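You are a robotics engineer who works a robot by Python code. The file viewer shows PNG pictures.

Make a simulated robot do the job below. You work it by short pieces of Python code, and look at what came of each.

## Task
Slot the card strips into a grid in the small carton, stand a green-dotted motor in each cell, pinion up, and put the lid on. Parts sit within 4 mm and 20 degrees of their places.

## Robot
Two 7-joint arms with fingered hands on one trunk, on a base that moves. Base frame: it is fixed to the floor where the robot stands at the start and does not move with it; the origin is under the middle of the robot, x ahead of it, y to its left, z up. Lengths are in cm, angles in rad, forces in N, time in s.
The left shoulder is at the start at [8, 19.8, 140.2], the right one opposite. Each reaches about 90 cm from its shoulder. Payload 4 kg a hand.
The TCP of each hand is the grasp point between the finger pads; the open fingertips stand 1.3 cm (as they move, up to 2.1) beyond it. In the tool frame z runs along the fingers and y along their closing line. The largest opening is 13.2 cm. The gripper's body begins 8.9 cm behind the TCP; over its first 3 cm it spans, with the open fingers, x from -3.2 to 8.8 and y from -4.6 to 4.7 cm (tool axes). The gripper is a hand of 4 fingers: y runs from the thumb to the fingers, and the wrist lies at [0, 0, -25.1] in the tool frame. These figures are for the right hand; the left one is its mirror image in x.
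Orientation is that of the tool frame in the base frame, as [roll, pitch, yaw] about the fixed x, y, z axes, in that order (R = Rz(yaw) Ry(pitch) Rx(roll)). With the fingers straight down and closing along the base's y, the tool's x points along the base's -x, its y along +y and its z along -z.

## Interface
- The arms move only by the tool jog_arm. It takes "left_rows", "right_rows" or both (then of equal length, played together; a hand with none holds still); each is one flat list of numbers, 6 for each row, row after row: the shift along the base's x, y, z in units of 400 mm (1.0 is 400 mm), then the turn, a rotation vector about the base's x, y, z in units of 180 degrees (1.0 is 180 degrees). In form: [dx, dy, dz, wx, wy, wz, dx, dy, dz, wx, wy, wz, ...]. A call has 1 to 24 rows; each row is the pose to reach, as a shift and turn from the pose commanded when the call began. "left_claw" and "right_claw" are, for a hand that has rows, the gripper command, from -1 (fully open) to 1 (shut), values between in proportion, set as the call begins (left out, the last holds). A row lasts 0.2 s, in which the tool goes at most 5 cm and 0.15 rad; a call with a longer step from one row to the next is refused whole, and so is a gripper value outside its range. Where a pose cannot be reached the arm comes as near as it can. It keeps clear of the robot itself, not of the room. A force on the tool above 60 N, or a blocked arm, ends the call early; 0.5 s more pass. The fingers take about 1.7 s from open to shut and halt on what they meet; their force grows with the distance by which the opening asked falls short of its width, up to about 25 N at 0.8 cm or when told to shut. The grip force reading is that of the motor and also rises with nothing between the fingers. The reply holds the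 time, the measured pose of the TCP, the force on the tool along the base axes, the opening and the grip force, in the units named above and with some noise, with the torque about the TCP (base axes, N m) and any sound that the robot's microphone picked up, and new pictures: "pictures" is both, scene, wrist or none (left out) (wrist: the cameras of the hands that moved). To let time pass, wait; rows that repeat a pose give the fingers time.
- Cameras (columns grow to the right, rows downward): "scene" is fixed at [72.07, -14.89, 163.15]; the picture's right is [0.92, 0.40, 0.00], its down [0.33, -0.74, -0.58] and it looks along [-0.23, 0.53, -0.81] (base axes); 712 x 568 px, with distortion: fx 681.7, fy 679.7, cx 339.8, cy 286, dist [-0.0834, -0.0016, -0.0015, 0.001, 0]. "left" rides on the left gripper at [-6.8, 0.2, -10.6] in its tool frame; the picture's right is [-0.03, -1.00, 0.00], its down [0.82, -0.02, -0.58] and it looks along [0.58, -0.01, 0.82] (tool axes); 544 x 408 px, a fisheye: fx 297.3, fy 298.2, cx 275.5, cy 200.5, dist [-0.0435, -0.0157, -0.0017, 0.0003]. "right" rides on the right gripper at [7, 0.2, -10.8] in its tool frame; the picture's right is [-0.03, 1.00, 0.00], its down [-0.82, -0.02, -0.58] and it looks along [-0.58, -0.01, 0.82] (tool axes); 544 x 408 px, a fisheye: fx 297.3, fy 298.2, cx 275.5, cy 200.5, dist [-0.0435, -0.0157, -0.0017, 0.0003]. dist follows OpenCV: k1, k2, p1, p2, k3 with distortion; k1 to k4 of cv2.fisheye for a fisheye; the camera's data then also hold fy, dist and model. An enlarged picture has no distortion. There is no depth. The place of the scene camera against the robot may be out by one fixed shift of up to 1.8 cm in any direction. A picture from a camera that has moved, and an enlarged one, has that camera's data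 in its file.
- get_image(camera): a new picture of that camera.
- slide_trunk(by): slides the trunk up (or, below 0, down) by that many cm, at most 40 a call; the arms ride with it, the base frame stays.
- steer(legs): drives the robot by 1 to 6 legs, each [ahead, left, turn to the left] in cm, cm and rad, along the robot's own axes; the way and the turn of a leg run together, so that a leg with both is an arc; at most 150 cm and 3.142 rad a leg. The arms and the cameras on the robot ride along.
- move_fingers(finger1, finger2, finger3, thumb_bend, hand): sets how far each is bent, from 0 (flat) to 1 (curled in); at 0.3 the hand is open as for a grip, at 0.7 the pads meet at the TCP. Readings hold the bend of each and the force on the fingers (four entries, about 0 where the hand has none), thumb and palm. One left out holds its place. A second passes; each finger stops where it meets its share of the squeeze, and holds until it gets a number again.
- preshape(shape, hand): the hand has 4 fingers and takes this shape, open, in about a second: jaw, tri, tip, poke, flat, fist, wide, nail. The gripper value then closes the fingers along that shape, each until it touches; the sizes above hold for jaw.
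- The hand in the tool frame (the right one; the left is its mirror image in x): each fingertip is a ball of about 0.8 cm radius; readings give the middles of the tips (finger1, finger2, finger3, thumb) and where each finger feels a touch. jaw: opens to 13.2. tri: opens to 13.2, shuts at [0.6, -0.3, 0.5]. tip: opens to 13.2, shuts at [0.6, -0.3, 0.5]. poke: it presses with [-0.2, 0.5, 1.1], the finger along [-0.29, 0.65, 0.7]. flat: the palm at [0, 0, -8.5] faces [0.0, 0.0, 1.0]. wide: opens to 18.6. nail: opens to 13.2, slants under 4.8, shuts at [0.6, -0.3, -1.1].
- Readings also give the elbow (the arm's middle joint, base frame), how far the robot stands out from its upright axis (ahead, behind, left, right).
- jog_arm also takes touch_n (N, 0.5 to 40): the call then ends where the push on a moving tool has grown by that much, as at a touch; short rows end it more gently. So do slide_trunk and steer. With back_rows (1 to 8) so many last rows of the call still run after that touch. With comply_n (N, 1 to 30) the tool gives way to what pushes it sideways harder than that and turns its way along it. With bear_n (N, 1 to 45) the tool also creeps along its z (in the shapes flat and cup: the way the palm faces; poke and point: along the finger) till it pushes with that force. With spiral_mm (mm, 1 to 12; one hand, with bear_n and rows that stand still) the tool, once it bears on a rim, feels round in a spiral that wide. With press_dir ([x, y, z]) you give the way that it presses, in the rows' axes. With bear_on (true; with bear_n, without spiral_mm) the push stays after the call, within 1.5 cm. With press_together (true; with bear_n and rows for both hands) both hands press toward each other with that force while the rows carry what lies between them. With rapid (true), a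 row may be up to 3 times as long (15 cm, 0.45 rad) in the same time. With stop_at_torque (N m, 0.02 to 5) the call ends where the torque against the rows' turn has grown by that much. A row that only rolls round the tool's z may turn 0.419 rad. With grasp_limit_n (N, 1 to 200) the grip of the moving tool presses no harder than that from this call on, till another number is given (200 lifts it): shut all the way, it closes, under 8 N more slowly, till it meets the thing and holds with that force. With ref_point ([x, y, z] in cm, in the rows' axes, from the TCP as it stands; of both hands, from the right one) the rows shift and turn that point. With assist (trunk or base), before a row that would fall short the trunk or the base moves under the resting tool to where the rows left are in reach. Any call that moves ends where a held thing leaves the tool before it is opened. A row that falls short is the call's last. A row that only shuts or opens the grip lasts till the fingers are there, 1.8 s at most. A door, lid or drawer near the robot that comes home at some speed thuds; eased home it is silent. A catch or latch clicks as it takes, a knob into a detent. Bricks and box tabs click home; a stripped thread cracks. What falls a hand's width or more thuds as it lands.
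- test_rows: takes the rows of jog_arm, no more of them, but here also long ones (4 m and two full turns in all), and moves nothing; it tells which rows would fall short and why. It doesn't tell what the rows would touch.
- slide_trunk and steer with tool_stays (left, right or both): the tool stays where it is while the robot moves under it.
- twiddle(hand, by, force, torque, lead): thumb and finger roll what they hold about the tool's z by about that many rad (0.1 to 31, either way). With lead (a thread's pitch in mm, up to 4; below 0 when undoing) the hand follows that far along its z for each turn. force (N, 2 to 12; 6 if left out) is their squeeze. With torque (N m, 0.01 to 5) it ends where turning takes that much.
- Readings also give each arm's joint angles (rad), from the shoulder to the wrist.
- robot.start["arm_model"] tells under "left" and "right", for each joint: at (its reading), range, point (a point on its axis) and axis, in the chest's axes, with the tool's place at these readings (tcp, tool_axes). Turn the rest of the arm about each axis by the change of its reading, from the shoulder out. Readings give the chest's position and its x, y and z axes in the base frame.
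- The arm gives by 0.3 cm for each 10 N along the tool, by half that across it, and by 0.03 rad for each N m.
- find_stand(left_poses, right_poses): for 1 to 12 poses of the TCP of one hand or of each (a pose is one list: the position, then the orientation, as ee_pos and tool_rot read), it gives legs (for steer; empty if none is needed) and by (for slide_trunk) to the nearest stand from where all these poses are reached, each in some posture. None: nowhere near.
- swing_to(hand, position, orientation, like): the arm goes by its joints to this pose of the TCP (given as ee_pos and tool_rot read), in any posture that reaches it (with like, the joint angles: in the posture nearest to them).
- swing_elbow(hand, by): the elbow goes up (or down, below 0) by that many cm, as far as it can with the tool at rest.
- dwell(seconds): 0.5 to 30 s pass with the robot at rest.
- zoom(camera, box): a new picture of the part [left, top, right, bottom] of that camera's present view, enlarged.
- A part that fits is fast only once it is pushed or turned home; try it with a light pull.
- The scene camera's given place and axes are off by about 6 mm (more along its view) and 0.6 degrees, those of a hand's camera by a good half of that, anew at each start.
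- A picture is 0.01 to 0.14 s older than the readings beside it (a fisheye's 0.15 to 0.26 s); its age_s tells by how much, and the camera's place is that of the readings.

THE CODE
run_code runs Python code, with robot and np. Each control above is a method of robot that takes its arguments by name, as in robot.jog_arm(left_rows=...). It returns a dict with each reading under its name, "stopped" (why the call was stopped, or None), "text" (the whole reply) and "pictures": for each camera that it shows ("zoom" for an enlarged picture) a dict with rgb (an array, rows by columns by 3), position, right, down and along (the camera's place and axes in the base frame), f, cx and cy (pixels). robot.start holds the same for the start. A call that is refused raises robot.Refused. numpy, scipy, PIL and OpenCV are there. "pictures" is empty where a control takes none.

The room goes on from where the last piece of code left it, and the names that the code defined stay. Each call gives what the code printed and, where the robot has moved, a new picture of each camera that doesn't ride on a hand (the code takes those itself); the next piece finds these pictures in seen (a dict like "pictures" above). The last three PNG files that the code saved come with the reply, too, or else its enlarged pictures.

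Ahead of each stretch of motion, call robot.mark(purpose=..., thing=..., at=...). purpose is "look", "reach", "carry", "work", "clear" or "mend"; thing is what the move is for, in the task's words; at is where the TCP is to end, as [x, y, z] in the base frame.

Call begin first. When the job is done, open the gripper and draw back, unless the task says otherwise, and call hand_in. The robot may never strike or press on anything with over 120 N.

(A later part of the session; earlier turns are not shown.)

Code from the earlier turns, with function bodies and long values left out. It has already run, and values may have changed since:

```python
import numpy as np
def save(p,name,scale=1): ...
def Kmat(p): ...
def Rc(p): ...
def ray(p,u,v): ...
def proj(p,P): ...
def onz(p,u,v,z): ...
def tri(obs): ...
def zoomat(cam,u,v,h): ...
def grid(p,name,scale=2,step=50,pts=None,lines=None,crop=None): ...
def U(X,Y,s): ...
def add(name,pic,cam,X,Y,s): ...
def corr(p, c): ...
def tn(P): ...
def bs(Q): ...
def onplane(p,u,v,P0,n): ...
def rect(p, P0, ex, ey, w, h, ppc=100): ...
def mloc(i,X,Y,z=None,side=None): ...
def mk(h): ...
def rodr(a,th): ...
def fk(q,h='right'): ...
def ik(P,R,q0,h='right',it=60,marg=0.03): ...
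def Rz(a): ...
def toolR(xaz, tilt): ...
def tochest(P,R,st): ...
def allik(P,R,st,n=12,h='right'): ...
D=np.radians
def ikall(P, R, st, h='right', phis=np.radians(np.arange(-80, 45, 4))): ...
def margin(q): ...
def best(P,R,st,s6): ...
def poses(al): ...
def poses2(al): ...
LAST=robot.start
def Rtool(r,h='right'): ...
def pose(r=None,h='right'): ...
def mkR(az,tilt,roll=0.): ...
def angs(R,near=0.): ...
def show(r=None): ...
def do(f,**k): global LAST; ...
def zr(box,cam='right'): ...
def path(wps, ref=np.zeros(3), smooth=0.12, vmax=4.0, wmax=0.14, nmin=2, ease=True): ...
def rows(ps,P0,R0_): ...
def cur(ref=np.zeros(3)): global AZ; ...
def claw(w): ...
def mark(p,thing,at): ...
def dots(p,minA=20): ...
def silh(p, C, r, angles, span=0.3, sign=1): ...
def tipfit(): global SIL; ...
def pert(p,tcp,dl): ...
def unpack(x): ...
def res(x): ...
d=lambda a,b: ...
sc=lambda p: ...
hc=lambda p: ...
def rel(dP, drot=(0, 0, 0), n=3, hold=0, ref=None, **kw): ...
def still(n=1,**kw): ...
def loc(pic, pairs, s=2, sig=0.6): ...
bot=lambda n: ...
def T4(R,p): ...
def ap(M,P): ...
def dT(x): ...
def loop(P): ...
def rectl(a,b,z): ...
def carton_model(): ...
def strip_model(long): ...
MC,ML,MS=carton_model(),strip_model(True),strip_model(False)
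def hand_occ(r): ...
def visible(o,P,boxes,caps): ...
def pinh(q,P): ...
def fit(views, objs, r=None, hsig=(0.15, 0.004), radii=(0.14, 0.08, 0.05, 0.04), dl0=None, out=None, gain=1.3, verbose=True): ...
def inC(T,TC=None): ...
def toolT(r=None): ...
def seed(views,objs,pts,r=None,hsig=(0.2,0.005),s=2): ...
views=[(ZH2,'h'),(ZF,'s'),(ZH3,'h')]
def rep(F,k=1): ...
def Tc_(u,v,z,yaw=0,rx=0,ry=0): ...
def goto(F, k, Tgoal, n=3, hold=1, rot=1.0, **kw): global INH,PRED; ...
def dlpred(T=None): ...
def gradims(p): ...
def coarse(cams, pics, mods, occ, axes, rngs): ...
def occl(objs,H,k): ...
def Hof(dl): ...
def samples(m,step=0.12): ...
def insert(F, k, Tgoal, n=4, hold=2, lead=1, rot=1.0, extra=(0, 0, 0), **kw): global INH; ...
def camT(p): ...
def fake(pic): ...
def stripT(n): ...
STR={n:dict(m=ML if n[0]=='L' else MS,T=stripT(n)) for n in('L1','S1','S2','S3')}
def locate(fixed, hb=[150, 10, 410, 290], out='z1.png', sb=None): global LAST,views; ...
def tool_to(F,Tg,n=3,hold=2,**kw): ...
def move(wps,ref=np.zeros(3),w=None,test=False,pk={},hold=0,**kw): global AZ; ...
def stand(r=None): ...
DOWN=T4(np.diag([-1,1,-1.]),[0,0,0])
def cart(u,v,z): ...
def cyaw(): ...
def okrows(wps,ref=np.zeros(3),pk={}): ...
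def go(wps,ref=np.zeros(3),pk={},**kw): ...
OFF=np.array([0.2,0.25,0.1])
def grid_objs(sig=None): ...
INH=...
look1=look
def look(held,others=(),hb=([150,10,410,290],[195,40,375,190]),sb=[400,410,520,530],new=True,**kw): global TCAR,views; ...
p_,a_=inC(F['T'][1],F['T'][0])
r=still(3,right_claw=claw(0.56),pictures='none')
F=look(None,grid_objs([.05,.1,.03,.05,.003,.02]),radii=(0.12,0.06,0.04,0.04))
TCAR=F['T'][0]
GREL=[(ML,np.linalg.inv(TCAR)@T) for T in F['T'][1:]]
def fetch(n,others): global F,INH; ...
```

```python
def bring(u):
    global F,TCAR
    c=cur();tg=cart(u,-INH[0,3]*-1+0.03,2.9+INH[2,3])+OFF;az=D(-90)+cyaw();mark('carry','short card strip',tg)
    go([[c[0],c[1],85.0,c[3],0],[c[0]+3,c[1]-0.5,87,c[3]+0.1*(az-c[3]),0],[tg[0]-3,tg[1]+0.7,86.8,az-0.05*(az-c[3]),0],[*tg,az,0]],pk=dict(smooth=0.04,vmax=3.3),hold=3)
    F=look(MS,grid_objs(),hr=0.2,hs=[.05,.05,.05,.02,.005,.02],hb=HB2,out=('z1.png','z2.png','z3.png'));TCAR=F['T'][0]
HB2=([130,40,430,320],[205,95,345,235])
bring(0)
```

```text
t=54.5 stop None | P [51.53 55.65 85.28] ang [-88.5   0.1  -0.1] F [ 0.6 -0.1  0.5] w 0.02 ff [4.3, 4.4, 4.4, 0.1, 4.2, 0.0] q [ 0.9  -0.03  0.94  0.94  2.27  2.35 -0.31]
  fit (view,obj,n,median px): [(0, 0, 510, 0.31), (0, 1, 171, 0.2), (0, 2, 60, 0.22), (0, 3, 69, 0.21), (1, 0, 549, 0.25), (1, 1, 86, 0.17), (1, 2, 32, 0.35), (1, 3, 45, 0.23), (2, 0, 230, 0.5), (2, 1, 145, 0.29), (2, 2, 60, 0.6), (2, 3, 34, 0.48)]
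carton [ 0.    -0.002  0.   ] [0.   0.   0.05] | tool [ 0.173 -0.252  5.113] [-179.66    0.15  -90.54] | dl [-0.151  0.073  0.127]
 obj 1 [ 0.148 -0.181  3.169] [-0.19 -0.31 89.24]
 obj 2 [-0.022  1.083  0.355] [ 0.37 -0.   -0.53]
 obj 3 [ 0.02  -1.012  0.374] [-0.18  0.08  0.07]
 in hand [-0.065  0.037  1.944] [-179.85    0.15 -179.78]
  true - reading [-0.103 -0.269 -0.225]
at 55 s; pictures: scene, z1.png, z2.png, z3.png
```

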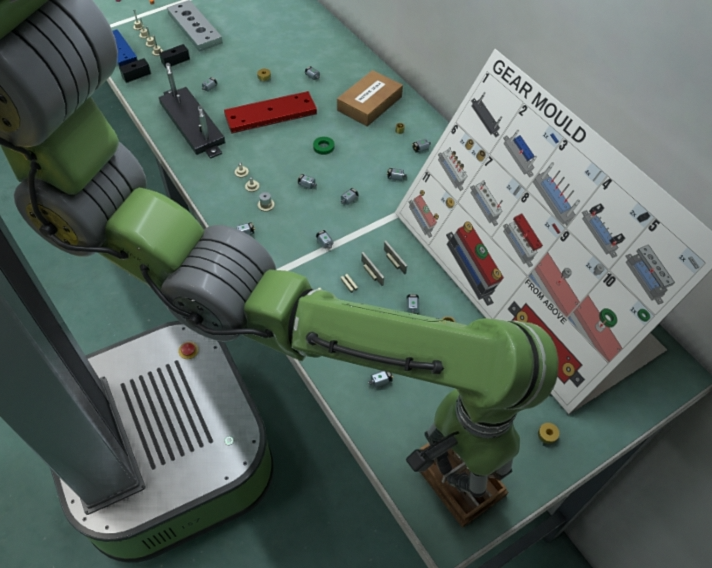

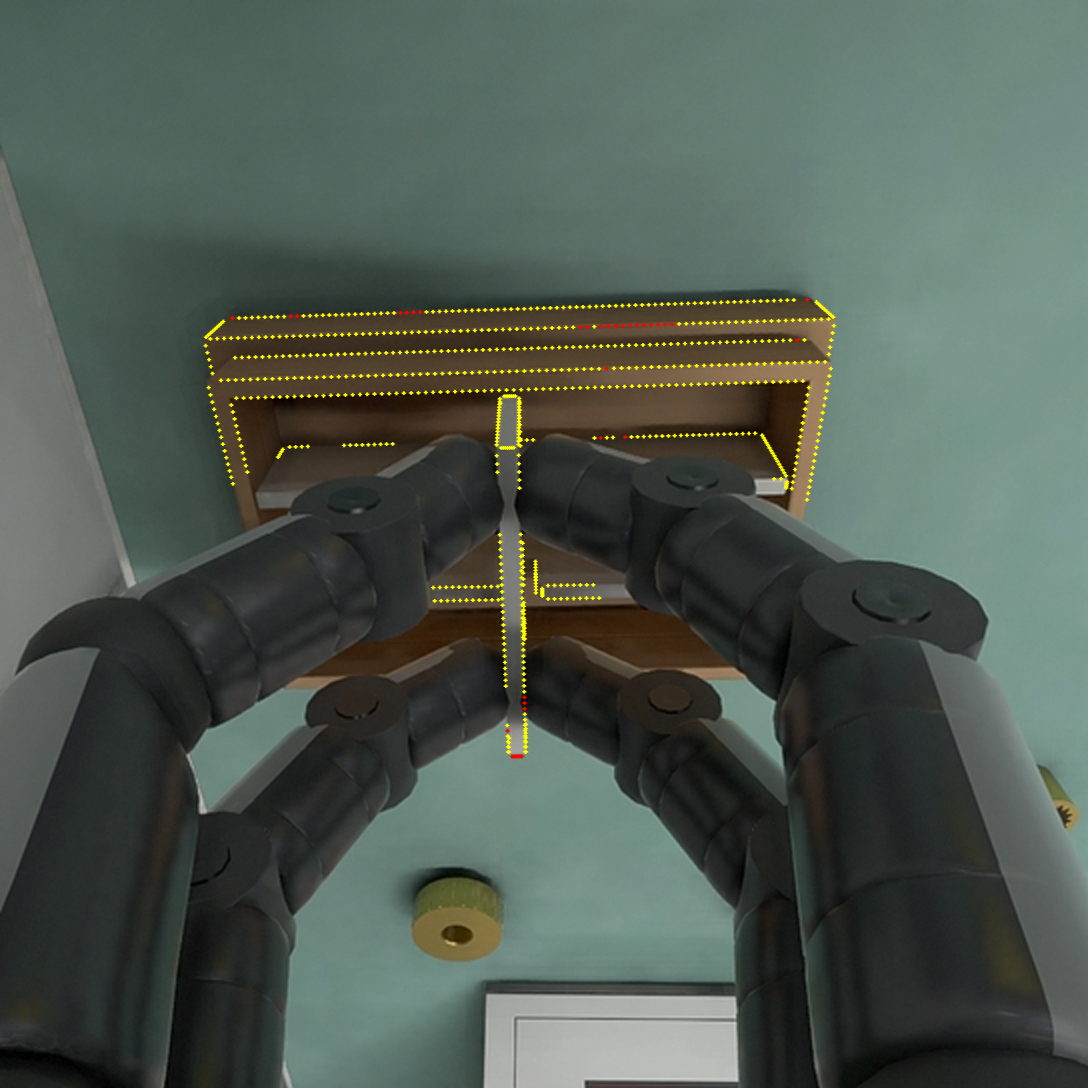

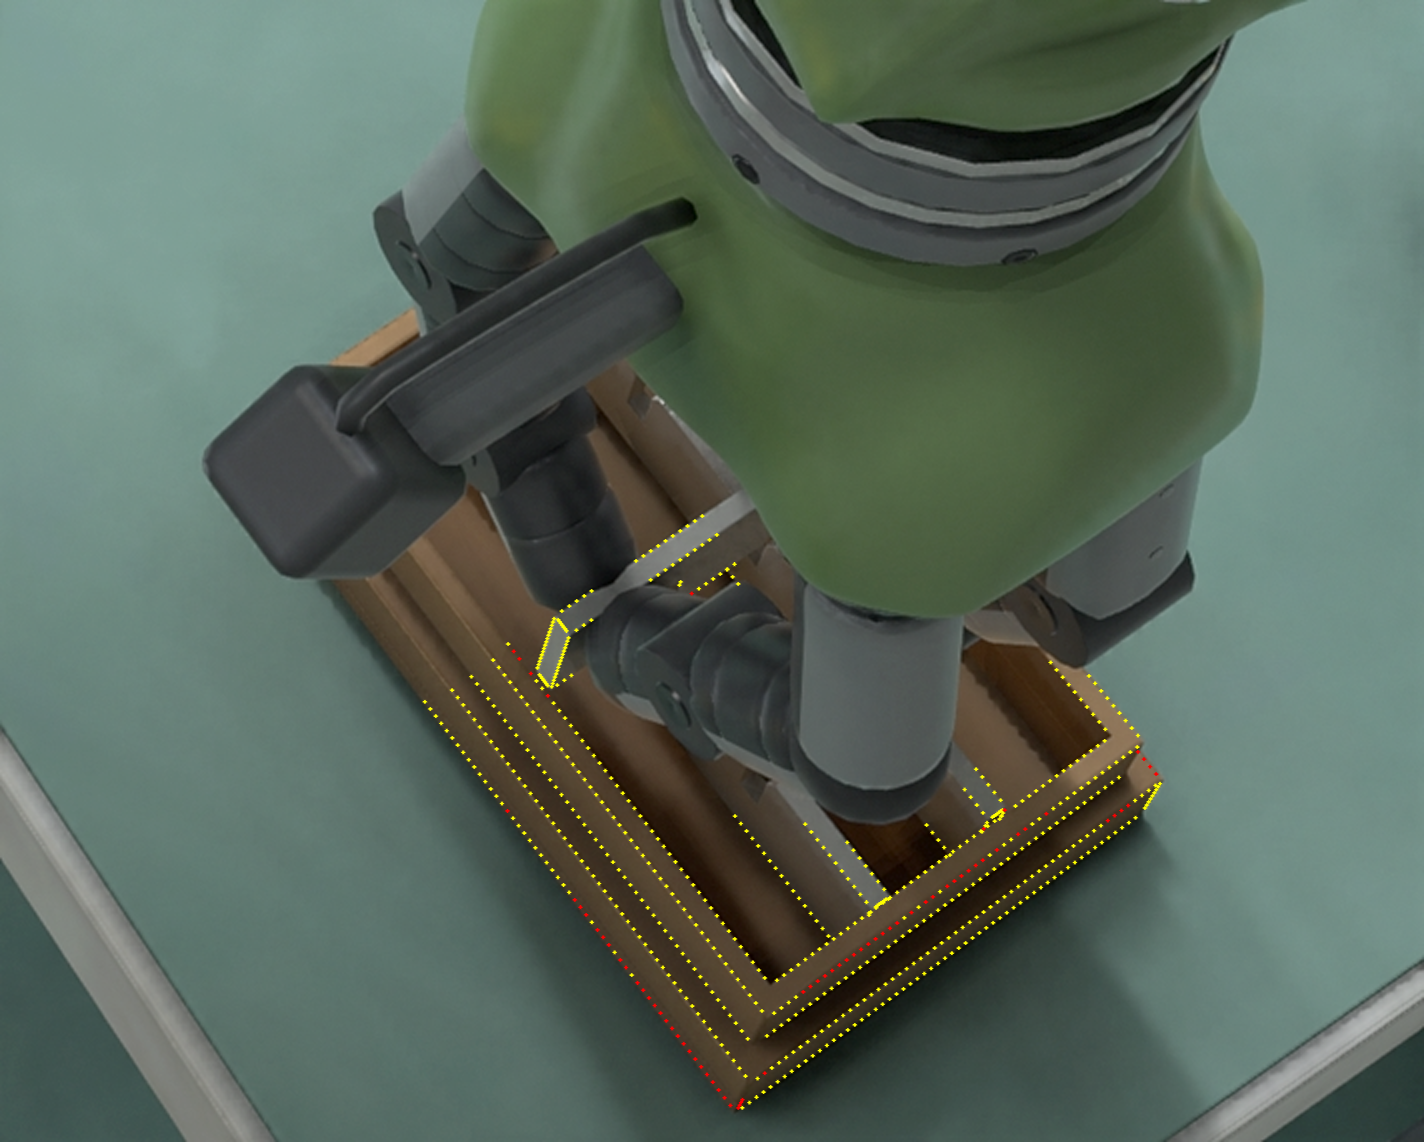

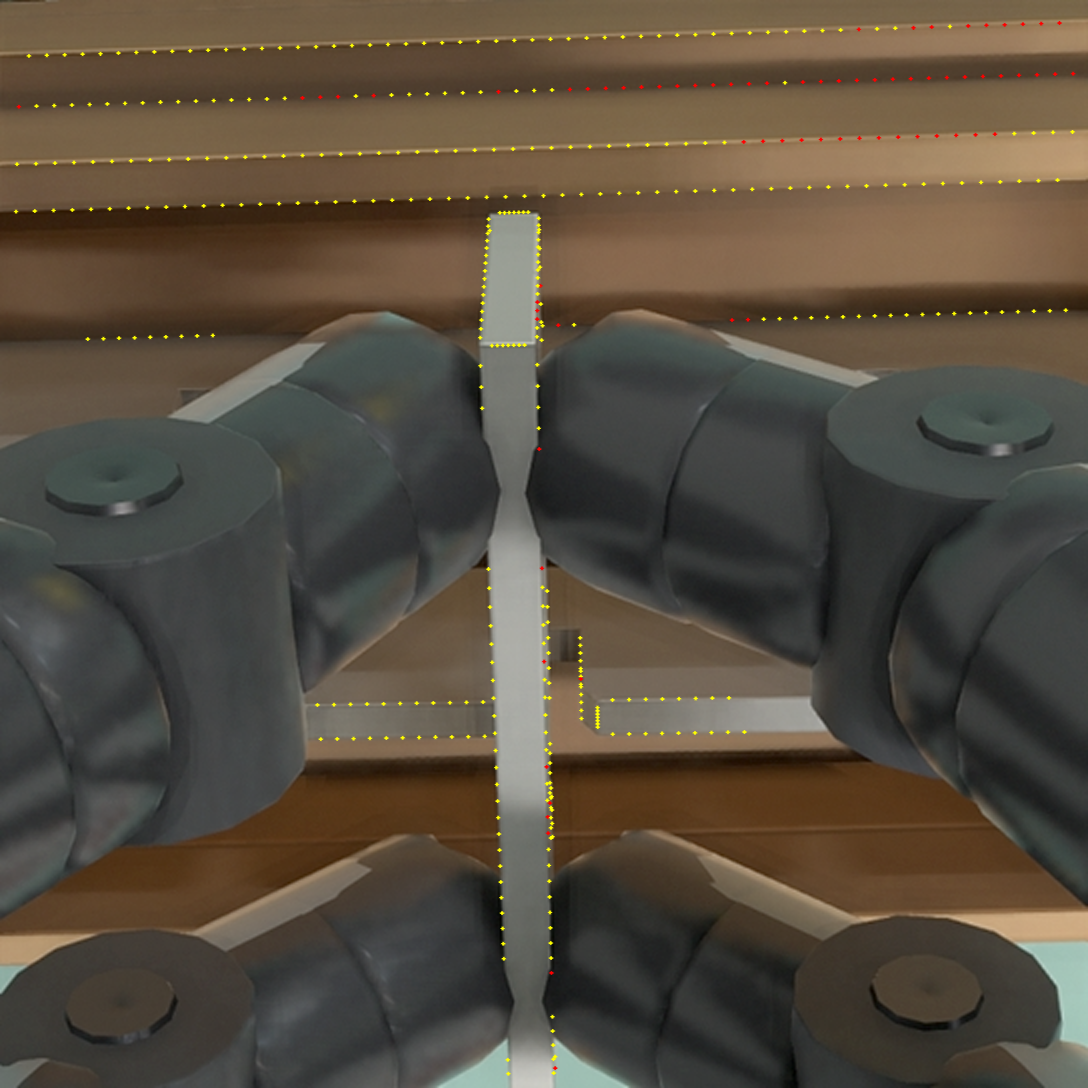

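```python
INH0=np.linalg.inv(F['tool'])@F['T'][1]
INH=INH0.copy();INH[:3,3]+=[-0.065,0,0.17]
F=look(MS,grid_objs(),hr=0,new=False,hs=[.05,.05,.005,.02,.003,.02],out=('z1.png','z2.png'),radii=(0.05,0.04,0.03))
```

```text
carton shifted [-0.02  -0.001  0.   ]
  fit (view,obj,n,median px): [(0, 0, 509, 0.39), (0, 1, 155, 0.21), (0, 2, 60, 0.19), (0, 3, 70, 0.3), (1, 0, 557, 0.28), (1, 1, 78, 0.25), (1, 2, 33, 0.55), (1, 3, 49, 0.31), (2, 0, 229, 0.42), (2, 1, 132, 0.21), (2, 2, 60, 0.51), (2, 3, 34, 0.55)]
carton [ 0.019 -0.002  0.   ] [0.   0.   0.01] | tool [ 0.134 -0.257  5.12 ] [-179.28    0.21  -90.65] | dl [-0.19   0.065  0.134]
 obj 1 [ 0.127 -0.123  3.009] [-0.48 -0.27 89.16]
 obj 2 [-0.041  1.083  0.355] [ 0.37 -0.   -0.49]
 obj 3 [ 0.002 -1.011  0.374] [-0.18  0.08  0.11]
 in hand [-0.126  0.035  2.111] [-179.76    0.06 -179.81]
  true - reading [-0.142 -0.277 -0.218]
at 55 s; pictures: z1.png, z2.png
```

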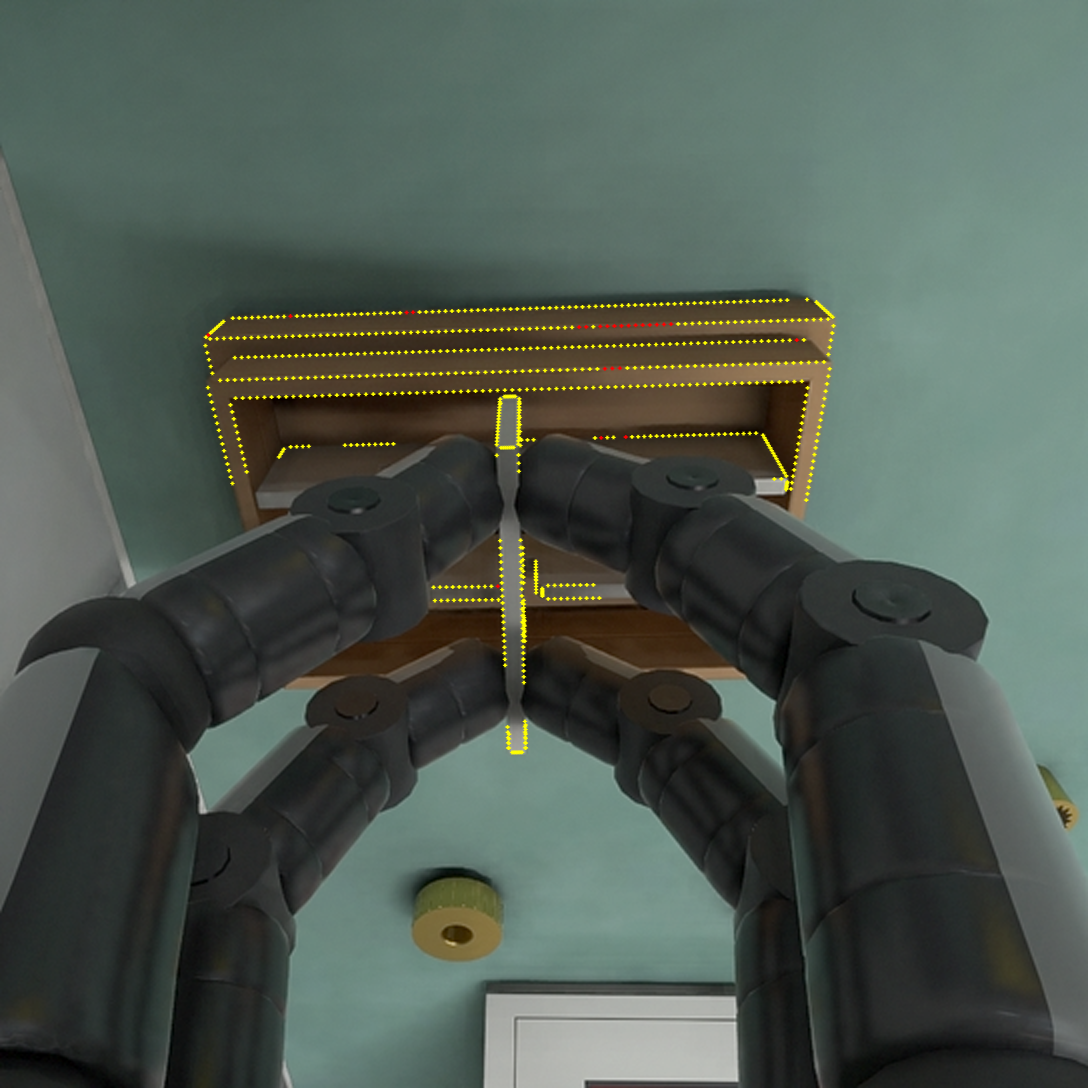

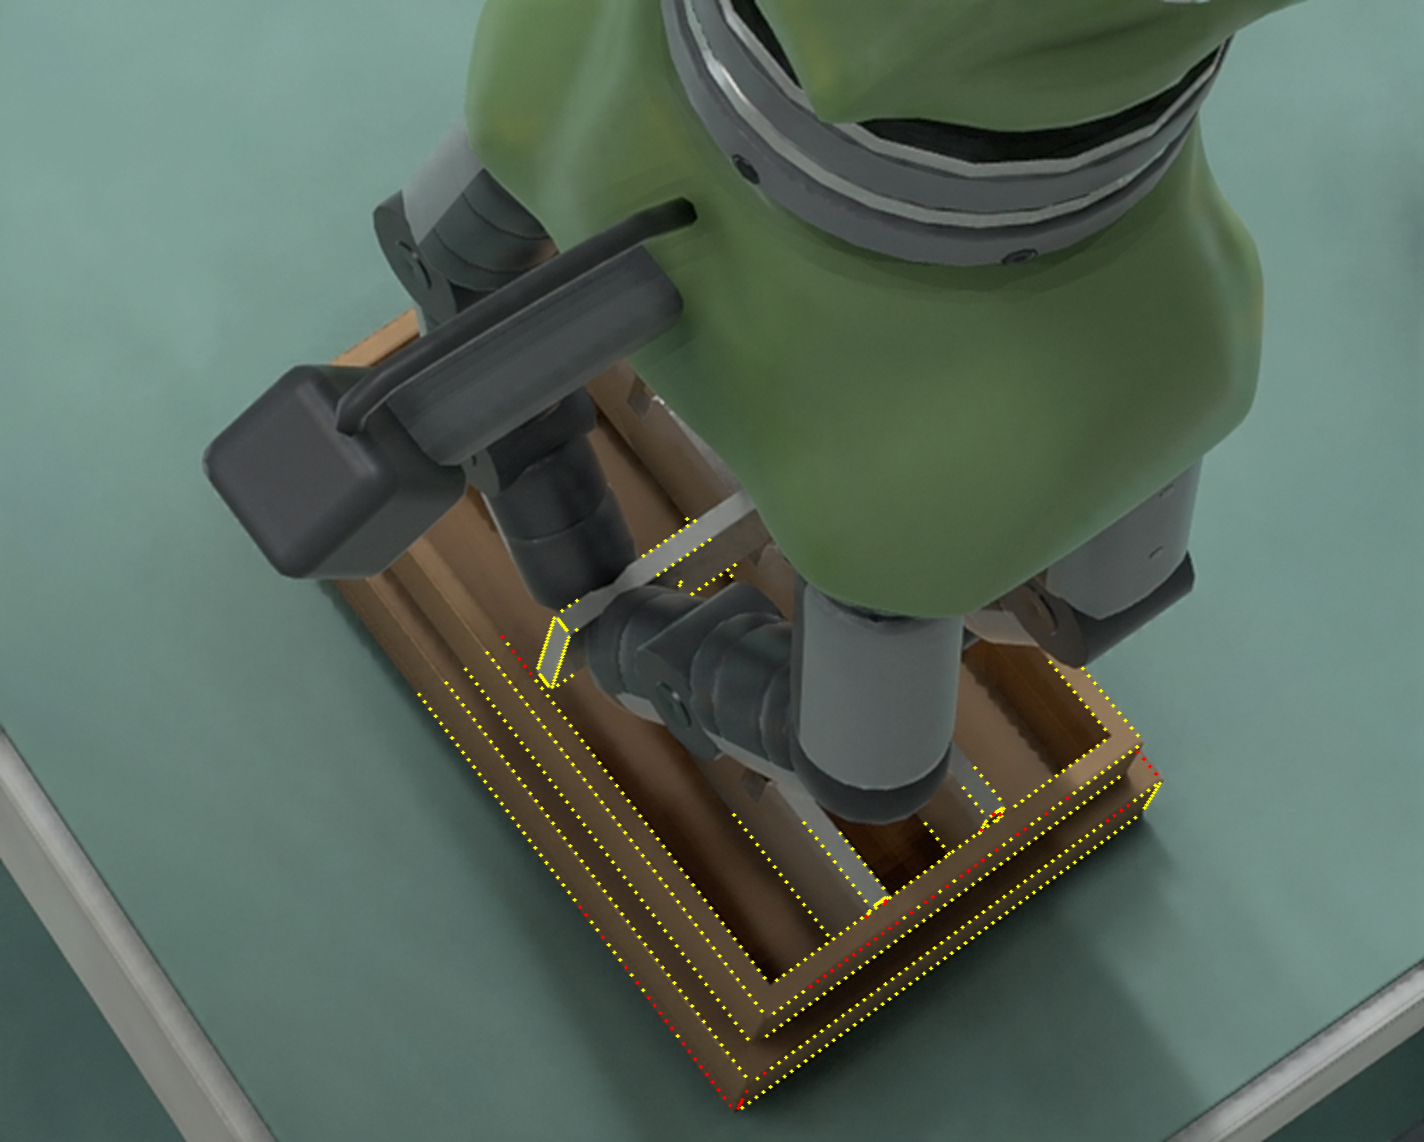

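```python
HSS=[.04,.04,.01,.02,.003,.02]
def slot(u,first=True):
    global F,TCAR
    TCAR=F['T'][0];p_,a_=inC(F['T'][1],F['T'][0])
    for k in range(3):
        goto(F,1,Tc_(u,0.015,2.68,yaw=90.3,rx=a_[0] if abs(a_[0])<1 else 0,ry=a_[1] if abs(a_[1])<1 else 0),n=2 if k==0 else 1,hold=3)
        F=look(MS,grid_objs(),hr=0.025,hs=HSS,hb=HB2,out=('z1.png',));TCAR=F['T'][0];p_,a_=inC(F['T'][1],F['T'][0])
        if abs(p_[0]-u)<0.09 and abs(p_[1]-0.015)<0.06: break
    else: return False
    insert(F,1,Tc_(u,0.015,1.42,yaw=90),n=5,hold=3,lead=1,rot=0,touch_n=3);print(LAST.get('right_mean force'))
    F=look(MS,grid_objs([.03,.05,.0,.02,.0,.01]),hr=0.025,hs=HSS,hb=HB2,out=('z1.png','z2.png','z3.png'));TCAR=F['T'][0];return True
slot(0)
```

```text
t=55.6 stop None | P [51.43 55.79 84.91] ang [-87.6  -0.3  -0.4] F [-0.2  0.2  0.4] w 0.07 ff [4.9, 4.3, 4.2, 0.0, 4.9, 0.1] q [ 0.9  -0.03  0.94  0.94  2.28  2.34 -0.32]
  fit (view,obj,n,median px): [(0, 0, 516, 0.35), (0, 1, 159, 0.13), (0, 2, 66, 0.27), (0, 3, 89, 0.2), (1, 0, 556, 0.27), (1, 1, 65, 0.23), (1, 2, 35, 0.37), (1, 3, 57, 0.24), (2, 0, 210, 0.5), (2, 1, 136, 0.23), (2, 2, 63, 0.59), (2, 3, 44, 0.24)]
carton [ 0.001 -0.001  0.   ] [0.   0.   0.02] | tool [-0.125 -0.038  4.817] [179.8    0.34 -89.49] | dl [-0.212 -0.079  0.032]
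 obj 1 [-0.163  0.089  2.738] [-0.07 -0.29 90.08]
 obj 2 [-0.023  1.083  0.355] [ 0.37 -0.   -0.5 ]
 obj 3 [ 0.019 -1.012  0.374] [-0.18  0.08  0.09]
 in hand [-0.115  0.029  2.08 ] [ 179.73   -0.05 -179.57]
  true - reading [-0.312 -0.209 -0.151]
t=56.5 stop None | P [51.48 55.77 84.81] ang [-87.1  -0.2  -0.5] F [ 0.  -0.2  0.3] w 0.07 ff [4.9, 4.3, 4.2, 0.0, 4.9, 0.1] q [ 0.9  -0.02  0.93  0.93  2.28  2.34 -0.33]
  fit (view,obj,n,median px): [(0, 0, 509, 0.37), (0, 1, 159, 0.13), (0, 2, 82, 0.19), (0, 3, 66, 0.29), (1, 0, 540, 0.26), (1, 1, 59, 0.13), (1, 2, 32, 0.26), (1, 3, 46, 0.26), (2, 0, 222, 0.46), (2, 1, 136, 0.2), (2, 2, 82, 0.45), (2, 3, 30, 0.37)]
carton [-0.     0.002  0.   ] [ 0.  0. -0.] | tool [-0.009 -0.137  4.652] [179.62   0.29 -88.98] | dl [-0.391 -0.077 -0.005]
 obj 1 [-0.053 -0.01   2.573] [ 0.09 -0.25 90.59]
 obj 2 [-0.023  1.08   0.355] [ 0.37 -0.   -0.48]
 obj 3 [ 0.021 -1.015  0.374] [-0.18  0.08  0.12]
 in hand [-0.118  0.028  2.079] [ 179.7    -0.04 -179.58]
  true - reading [-0.245 -0.278 -0.216]
t=58.4 stop stopped in row 7 (right hand): the force on the tool changed by as much as was asked; the commanded pose now lies on the row's line, as far along as the tool got | P [51.59 55.73 83.82] ang [-87.1  -0.2  -0.5] F [ 0.6 -0.1  0.8] w 0.08 ff [4.8, 4.6, 4.2, 0.1, 4.9, 0.0] q [ 0.9  -0.02  0.9   0.94  2.3   2.31 -0.31]
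None
  carton shifted [-0.041  0.019  0.   ]
  fit (view,obj,n,median px): [(0, 0, 501, 0.26), (0, 1, 140, 0.14), (0, 2, 90, 0.28), (0, 3, 18, 0.46), (1, 0, 521, 0.21), (1, 1, 31, 0.28), (1, 2, 28, 0.44), (1, 3, 32, 0.14), (2, 0, 265, 0.19), (2, 1, 117, 0.23), (2, 2, 90, 0.27)]
carton [0.009 0.002 0.   ] [ 0.    0.   -0.04] | tool [ 0.014 -0.173  3.821] [179.31   0.87 -88.95] | dl [-0.267 -0.059  0.11 ]
 obj 1 [-0.036 -0.017  1.742] [ 0.36 -0.97 90.52]
 obj 2 [-0.015  1.109  0.355] [ 0.08 -0.   -0.42]
 obj 3 [ 0.011 -1.008  0.374] [ 0.17  0.08 -0.04]
 in hand [-0.126  0.022  2.081] [ 179.66    0.11 -179.47]
  true - reading [-0.362 -0.257 -0.057]
at 58 s; pictures: scene, z1.png, z2.png, z3.png
```

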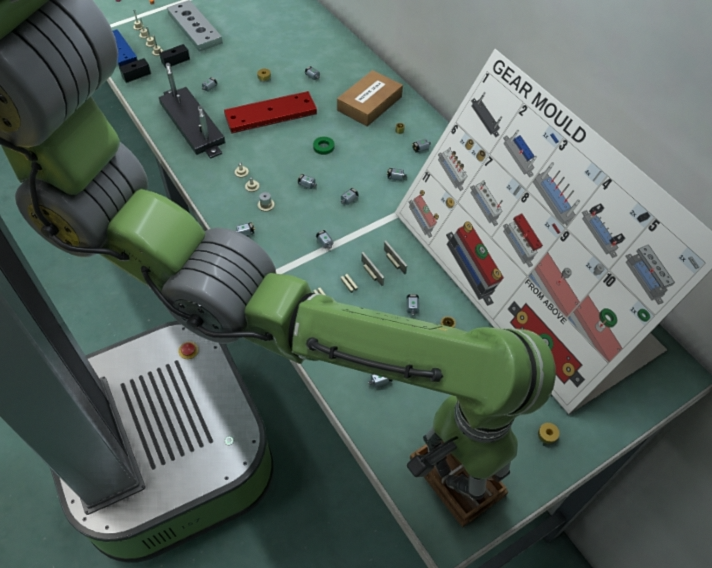

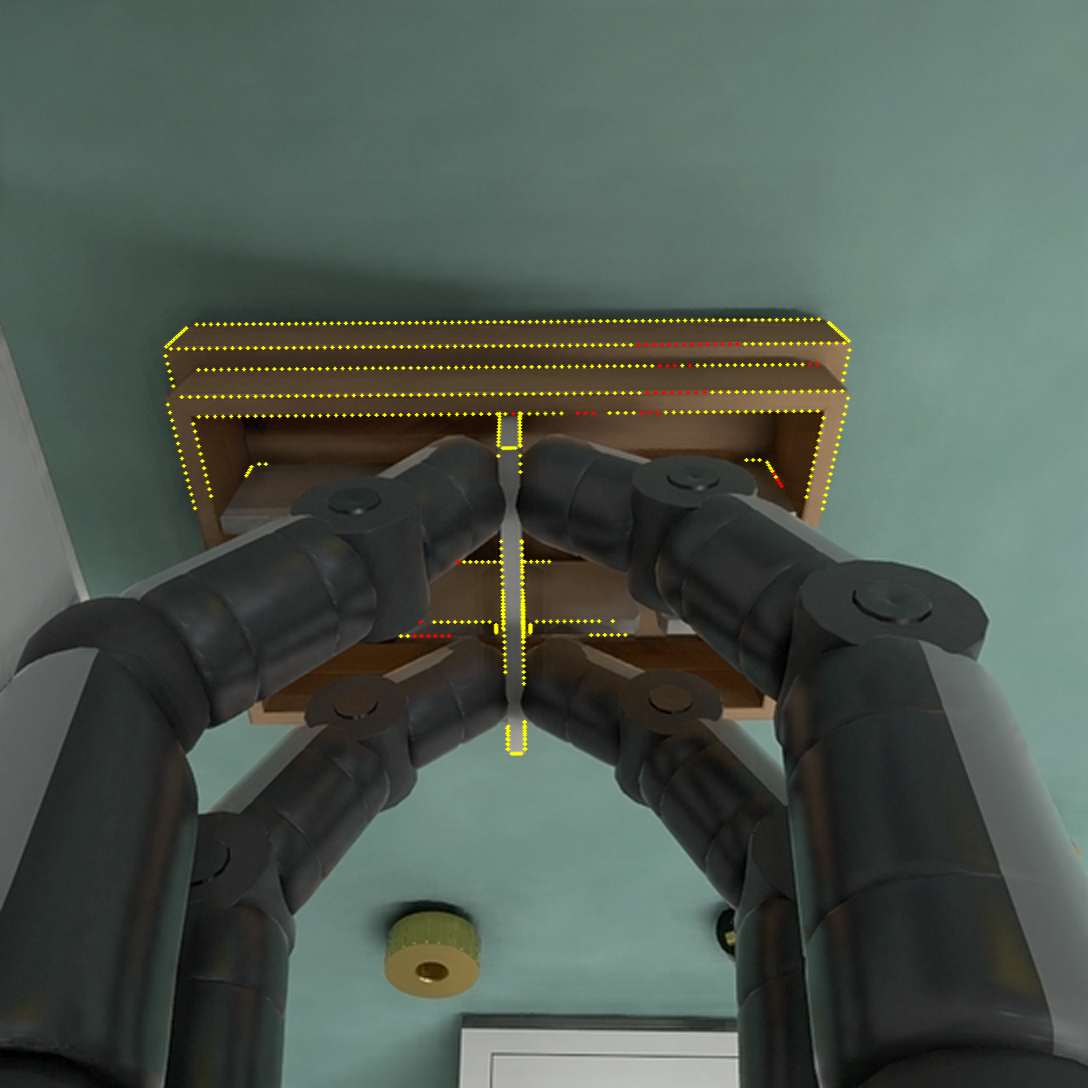

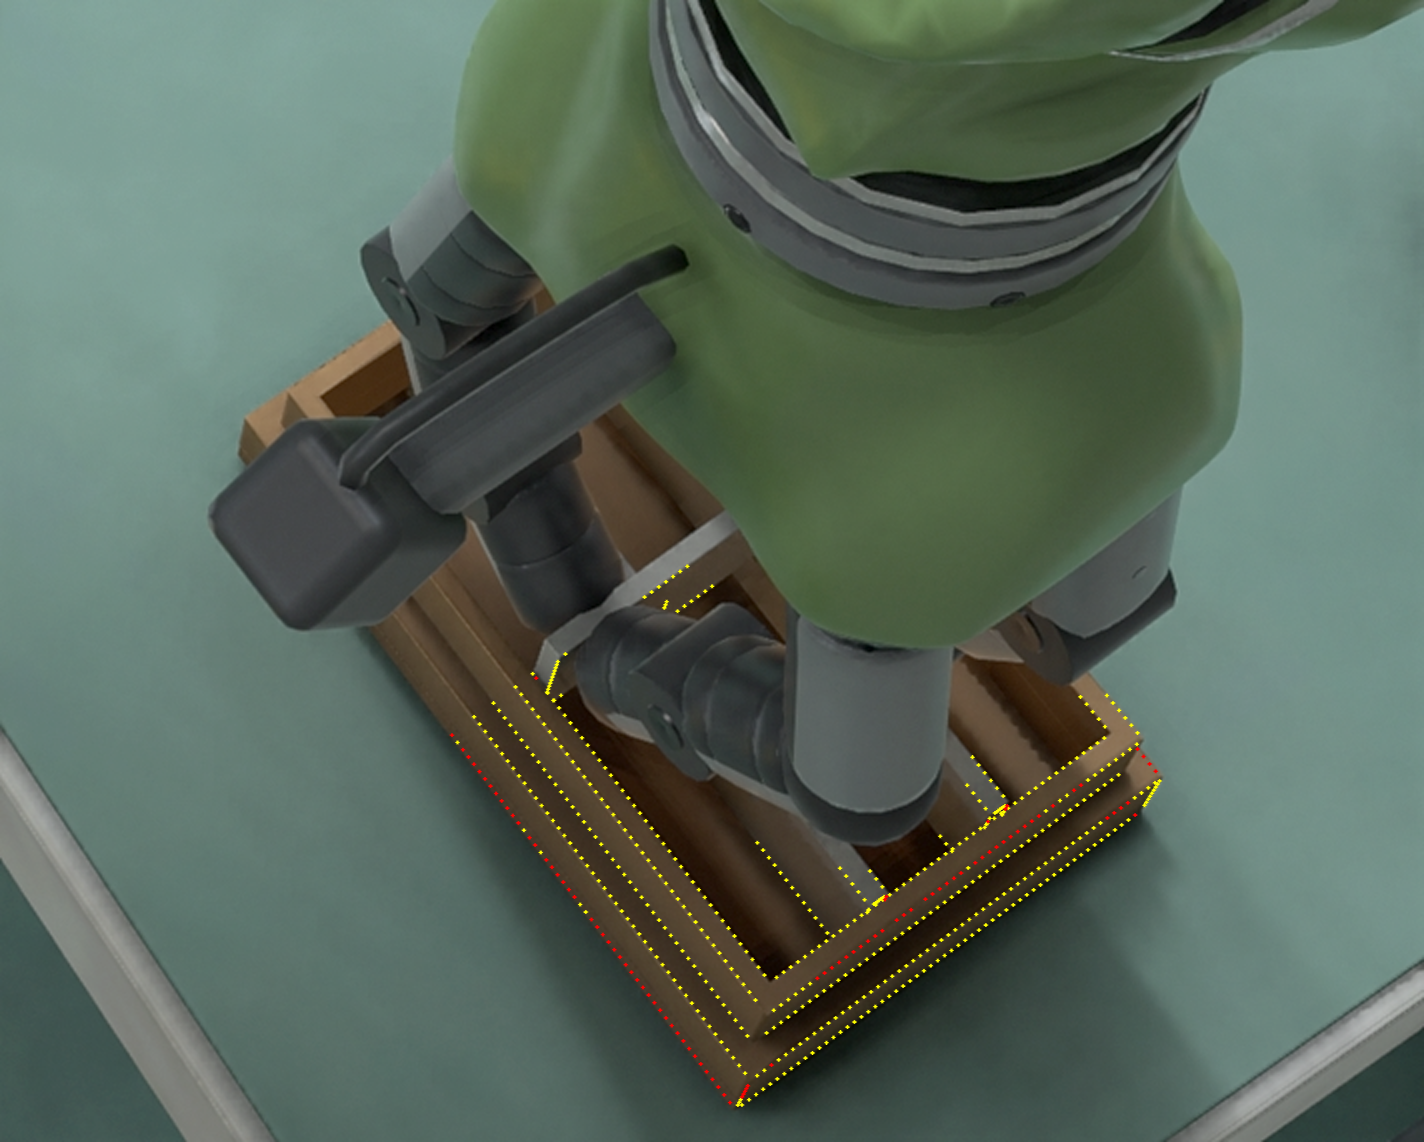

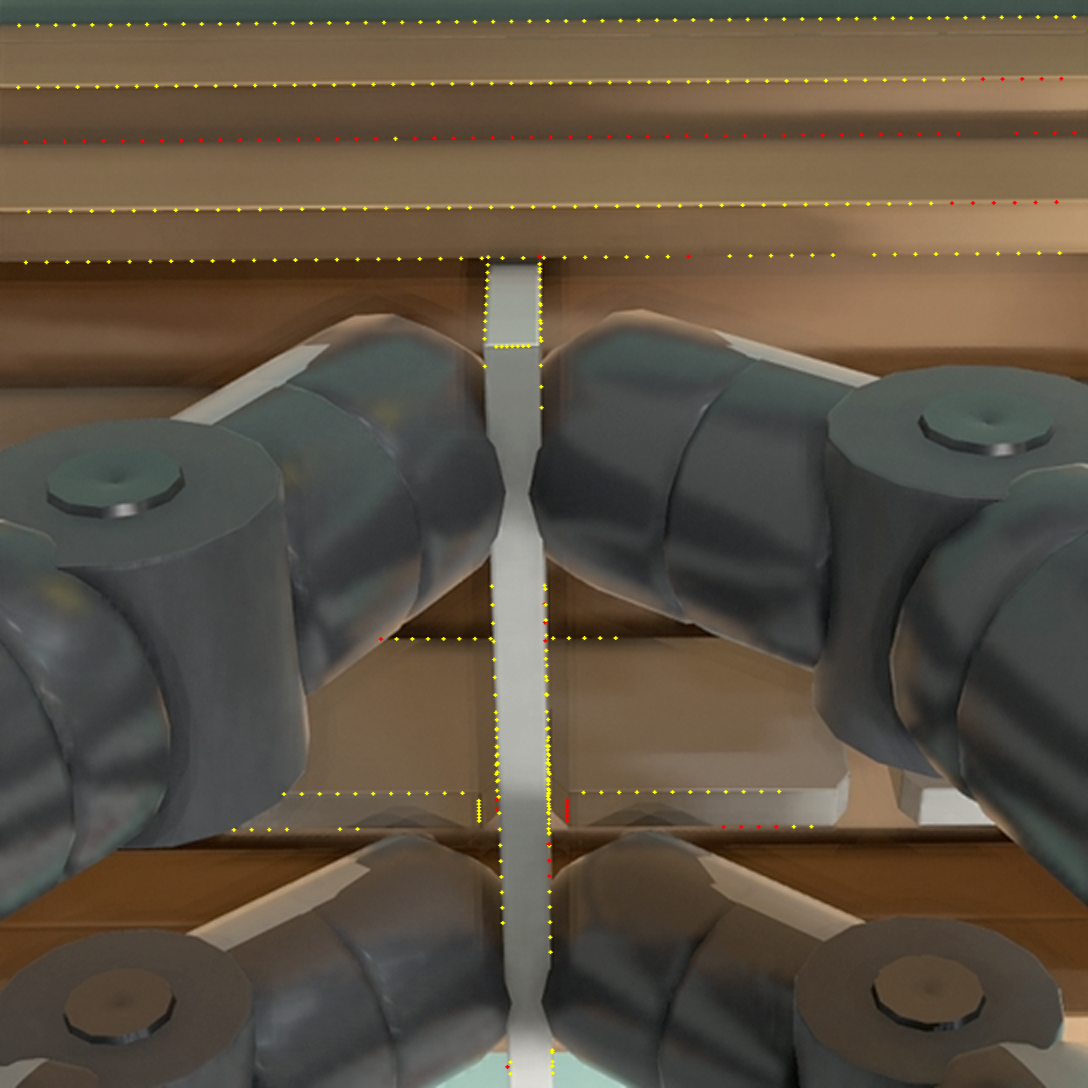

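```python
GREL=[(ML,np.linalg.inv(TCAR)@T) for T in F['T'][2:]]
r=rel([0.02,0.07,-0.05],n=1,hold=1,pictures='none')
mark('clear','short card strip',cart(0,0,3.8))
r=still(2,right_claw=claw(0.8),pictures='none')
GREL.append((MS,Tc_(0,0.04,0.36,yaw=90)))
def drop_fit(zs=(0.36,0.8,1.1,1.4),out=('z1.png','z2.png','z3.png')):
    global F
    F=look(None,grid_objs()[:-1],hb=HB2,out=None);H=F['H'];q=[F['cams'][i] for i in range(len(views))];m,T=GREL[-1]
    g=np.arange(-.1,.101,.025);ob=[dict(m=MC,T=F['T'][0])]+[dict(m=m_,T=F['T'][0]@T_) for m_,T_ in GREL[:-1]]
    s_=coarse(q,[p for p,k in views],[(dict(E=m['E'][:4],B=[]),F['T'][0]@T)],[occl(ob,np.eye(4),k) for p,k in views],F['T'][0][:3,:3].T,[g,g,np.arange(-.1,1.4,.04)])
    GREL[-1]=(m,T4(np.eye(3),F['T'][0][:3,:3].T@s_)@T)
    o=grid_objs([.02,.03,.0,.01,.0,.005]);o[-1]['sig']=[.03,.03,.05,.02,.03,.01]
    F=look(None,o,new=False,out=out)
drop_fit()
```

```text
t=58.8 stop None | P [51.62 55.78 83.81] ang [-87.1  -0.2  -0.5] F [-1.  -0.5  1.7] w 0.08 ff [4.9, 5.3, 4.1, 0.0, 4.9, 0.0] q [ 0.9  -0.02  0.9   0.94  2.31  2.31 -0.31]
t=60.3 stop None | P [51.56 55.81 83.79] ang [-87.1  -0.2  -0.5] F [-0.1  0.3  0. ] w 0.7 ff [0.0, 0.0, 0.0, 0.1, 0.0, 0.0] q [ 0.9  -0.02  0.9   0.94  2.31  2.31 -0.31]
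  carton shifted [-0.021  0.019  0.   ]
  fit (view,obj,n,median px): [(0, 0, 516, 0.34), (0, 1, 114, 0.28), (0, 2, 32, 0.8), (1, 0, 494, 0.22), (1, 1, 19, 0.23), (1, 2, 33, 0.43), (2, 0, 270, 0.23), (2, 1, 115, 0.29), (2, 2, 24, 0.22)]
carton [ 0.018 -0.011  0.   ] [0.   0.   0.01] | tool [ 0.074 -0.107  3.726] [179.07   0.77 -88.88] | dl [-0.225  0.012  0.135]
 obj 1 [-0.033  1.12   0.355] [ 0.08 -0.   -0.43]
 obj 2 [-0.007 -0.998  0.374] [ 0.17  0.08 -0.05]
  true - reading [-0.277 -0.257 -0.122]
  fit (view,obj,n,median px): [(0, 0, 478, 0.34), (0, 1, 89, 0.2), (0, 2, 17, 0.24), (0, 3, 140, 0.18), (1, 0, 490, 0.21), (1, 1, 21, 0.59), (1, 2, 41, 0.25), (1, 3, 35, 0.17), (2, 0, 265, 0.21), (2, 1, 75, 0.17), (2, 2, 13, 0.2), (2, 3, 138, 0.22)]
carton [ 0.017 -0.011  0.   ] [0.   0.   0.01] | tool [ 0.12  -0.09   3.677] [179.25   0.71 -88.94] | dl [-0.181  0.03   0.085]
 obj 1 [-0.051  1.1    0.355] [ 0.07 -0.   -0.33]
 obj 2 [-0.042 -0.999  0.374] [ 0.2   0.08 -0.  ]
 obj 3 [ 0.055 -0.054  0.79 ] [-0.82  0.48 90.36]
  true - reading [-0.233 -0.239 -0.171]
at 60 s; pictures: scene, z1.png, z2.png, z3.png
```

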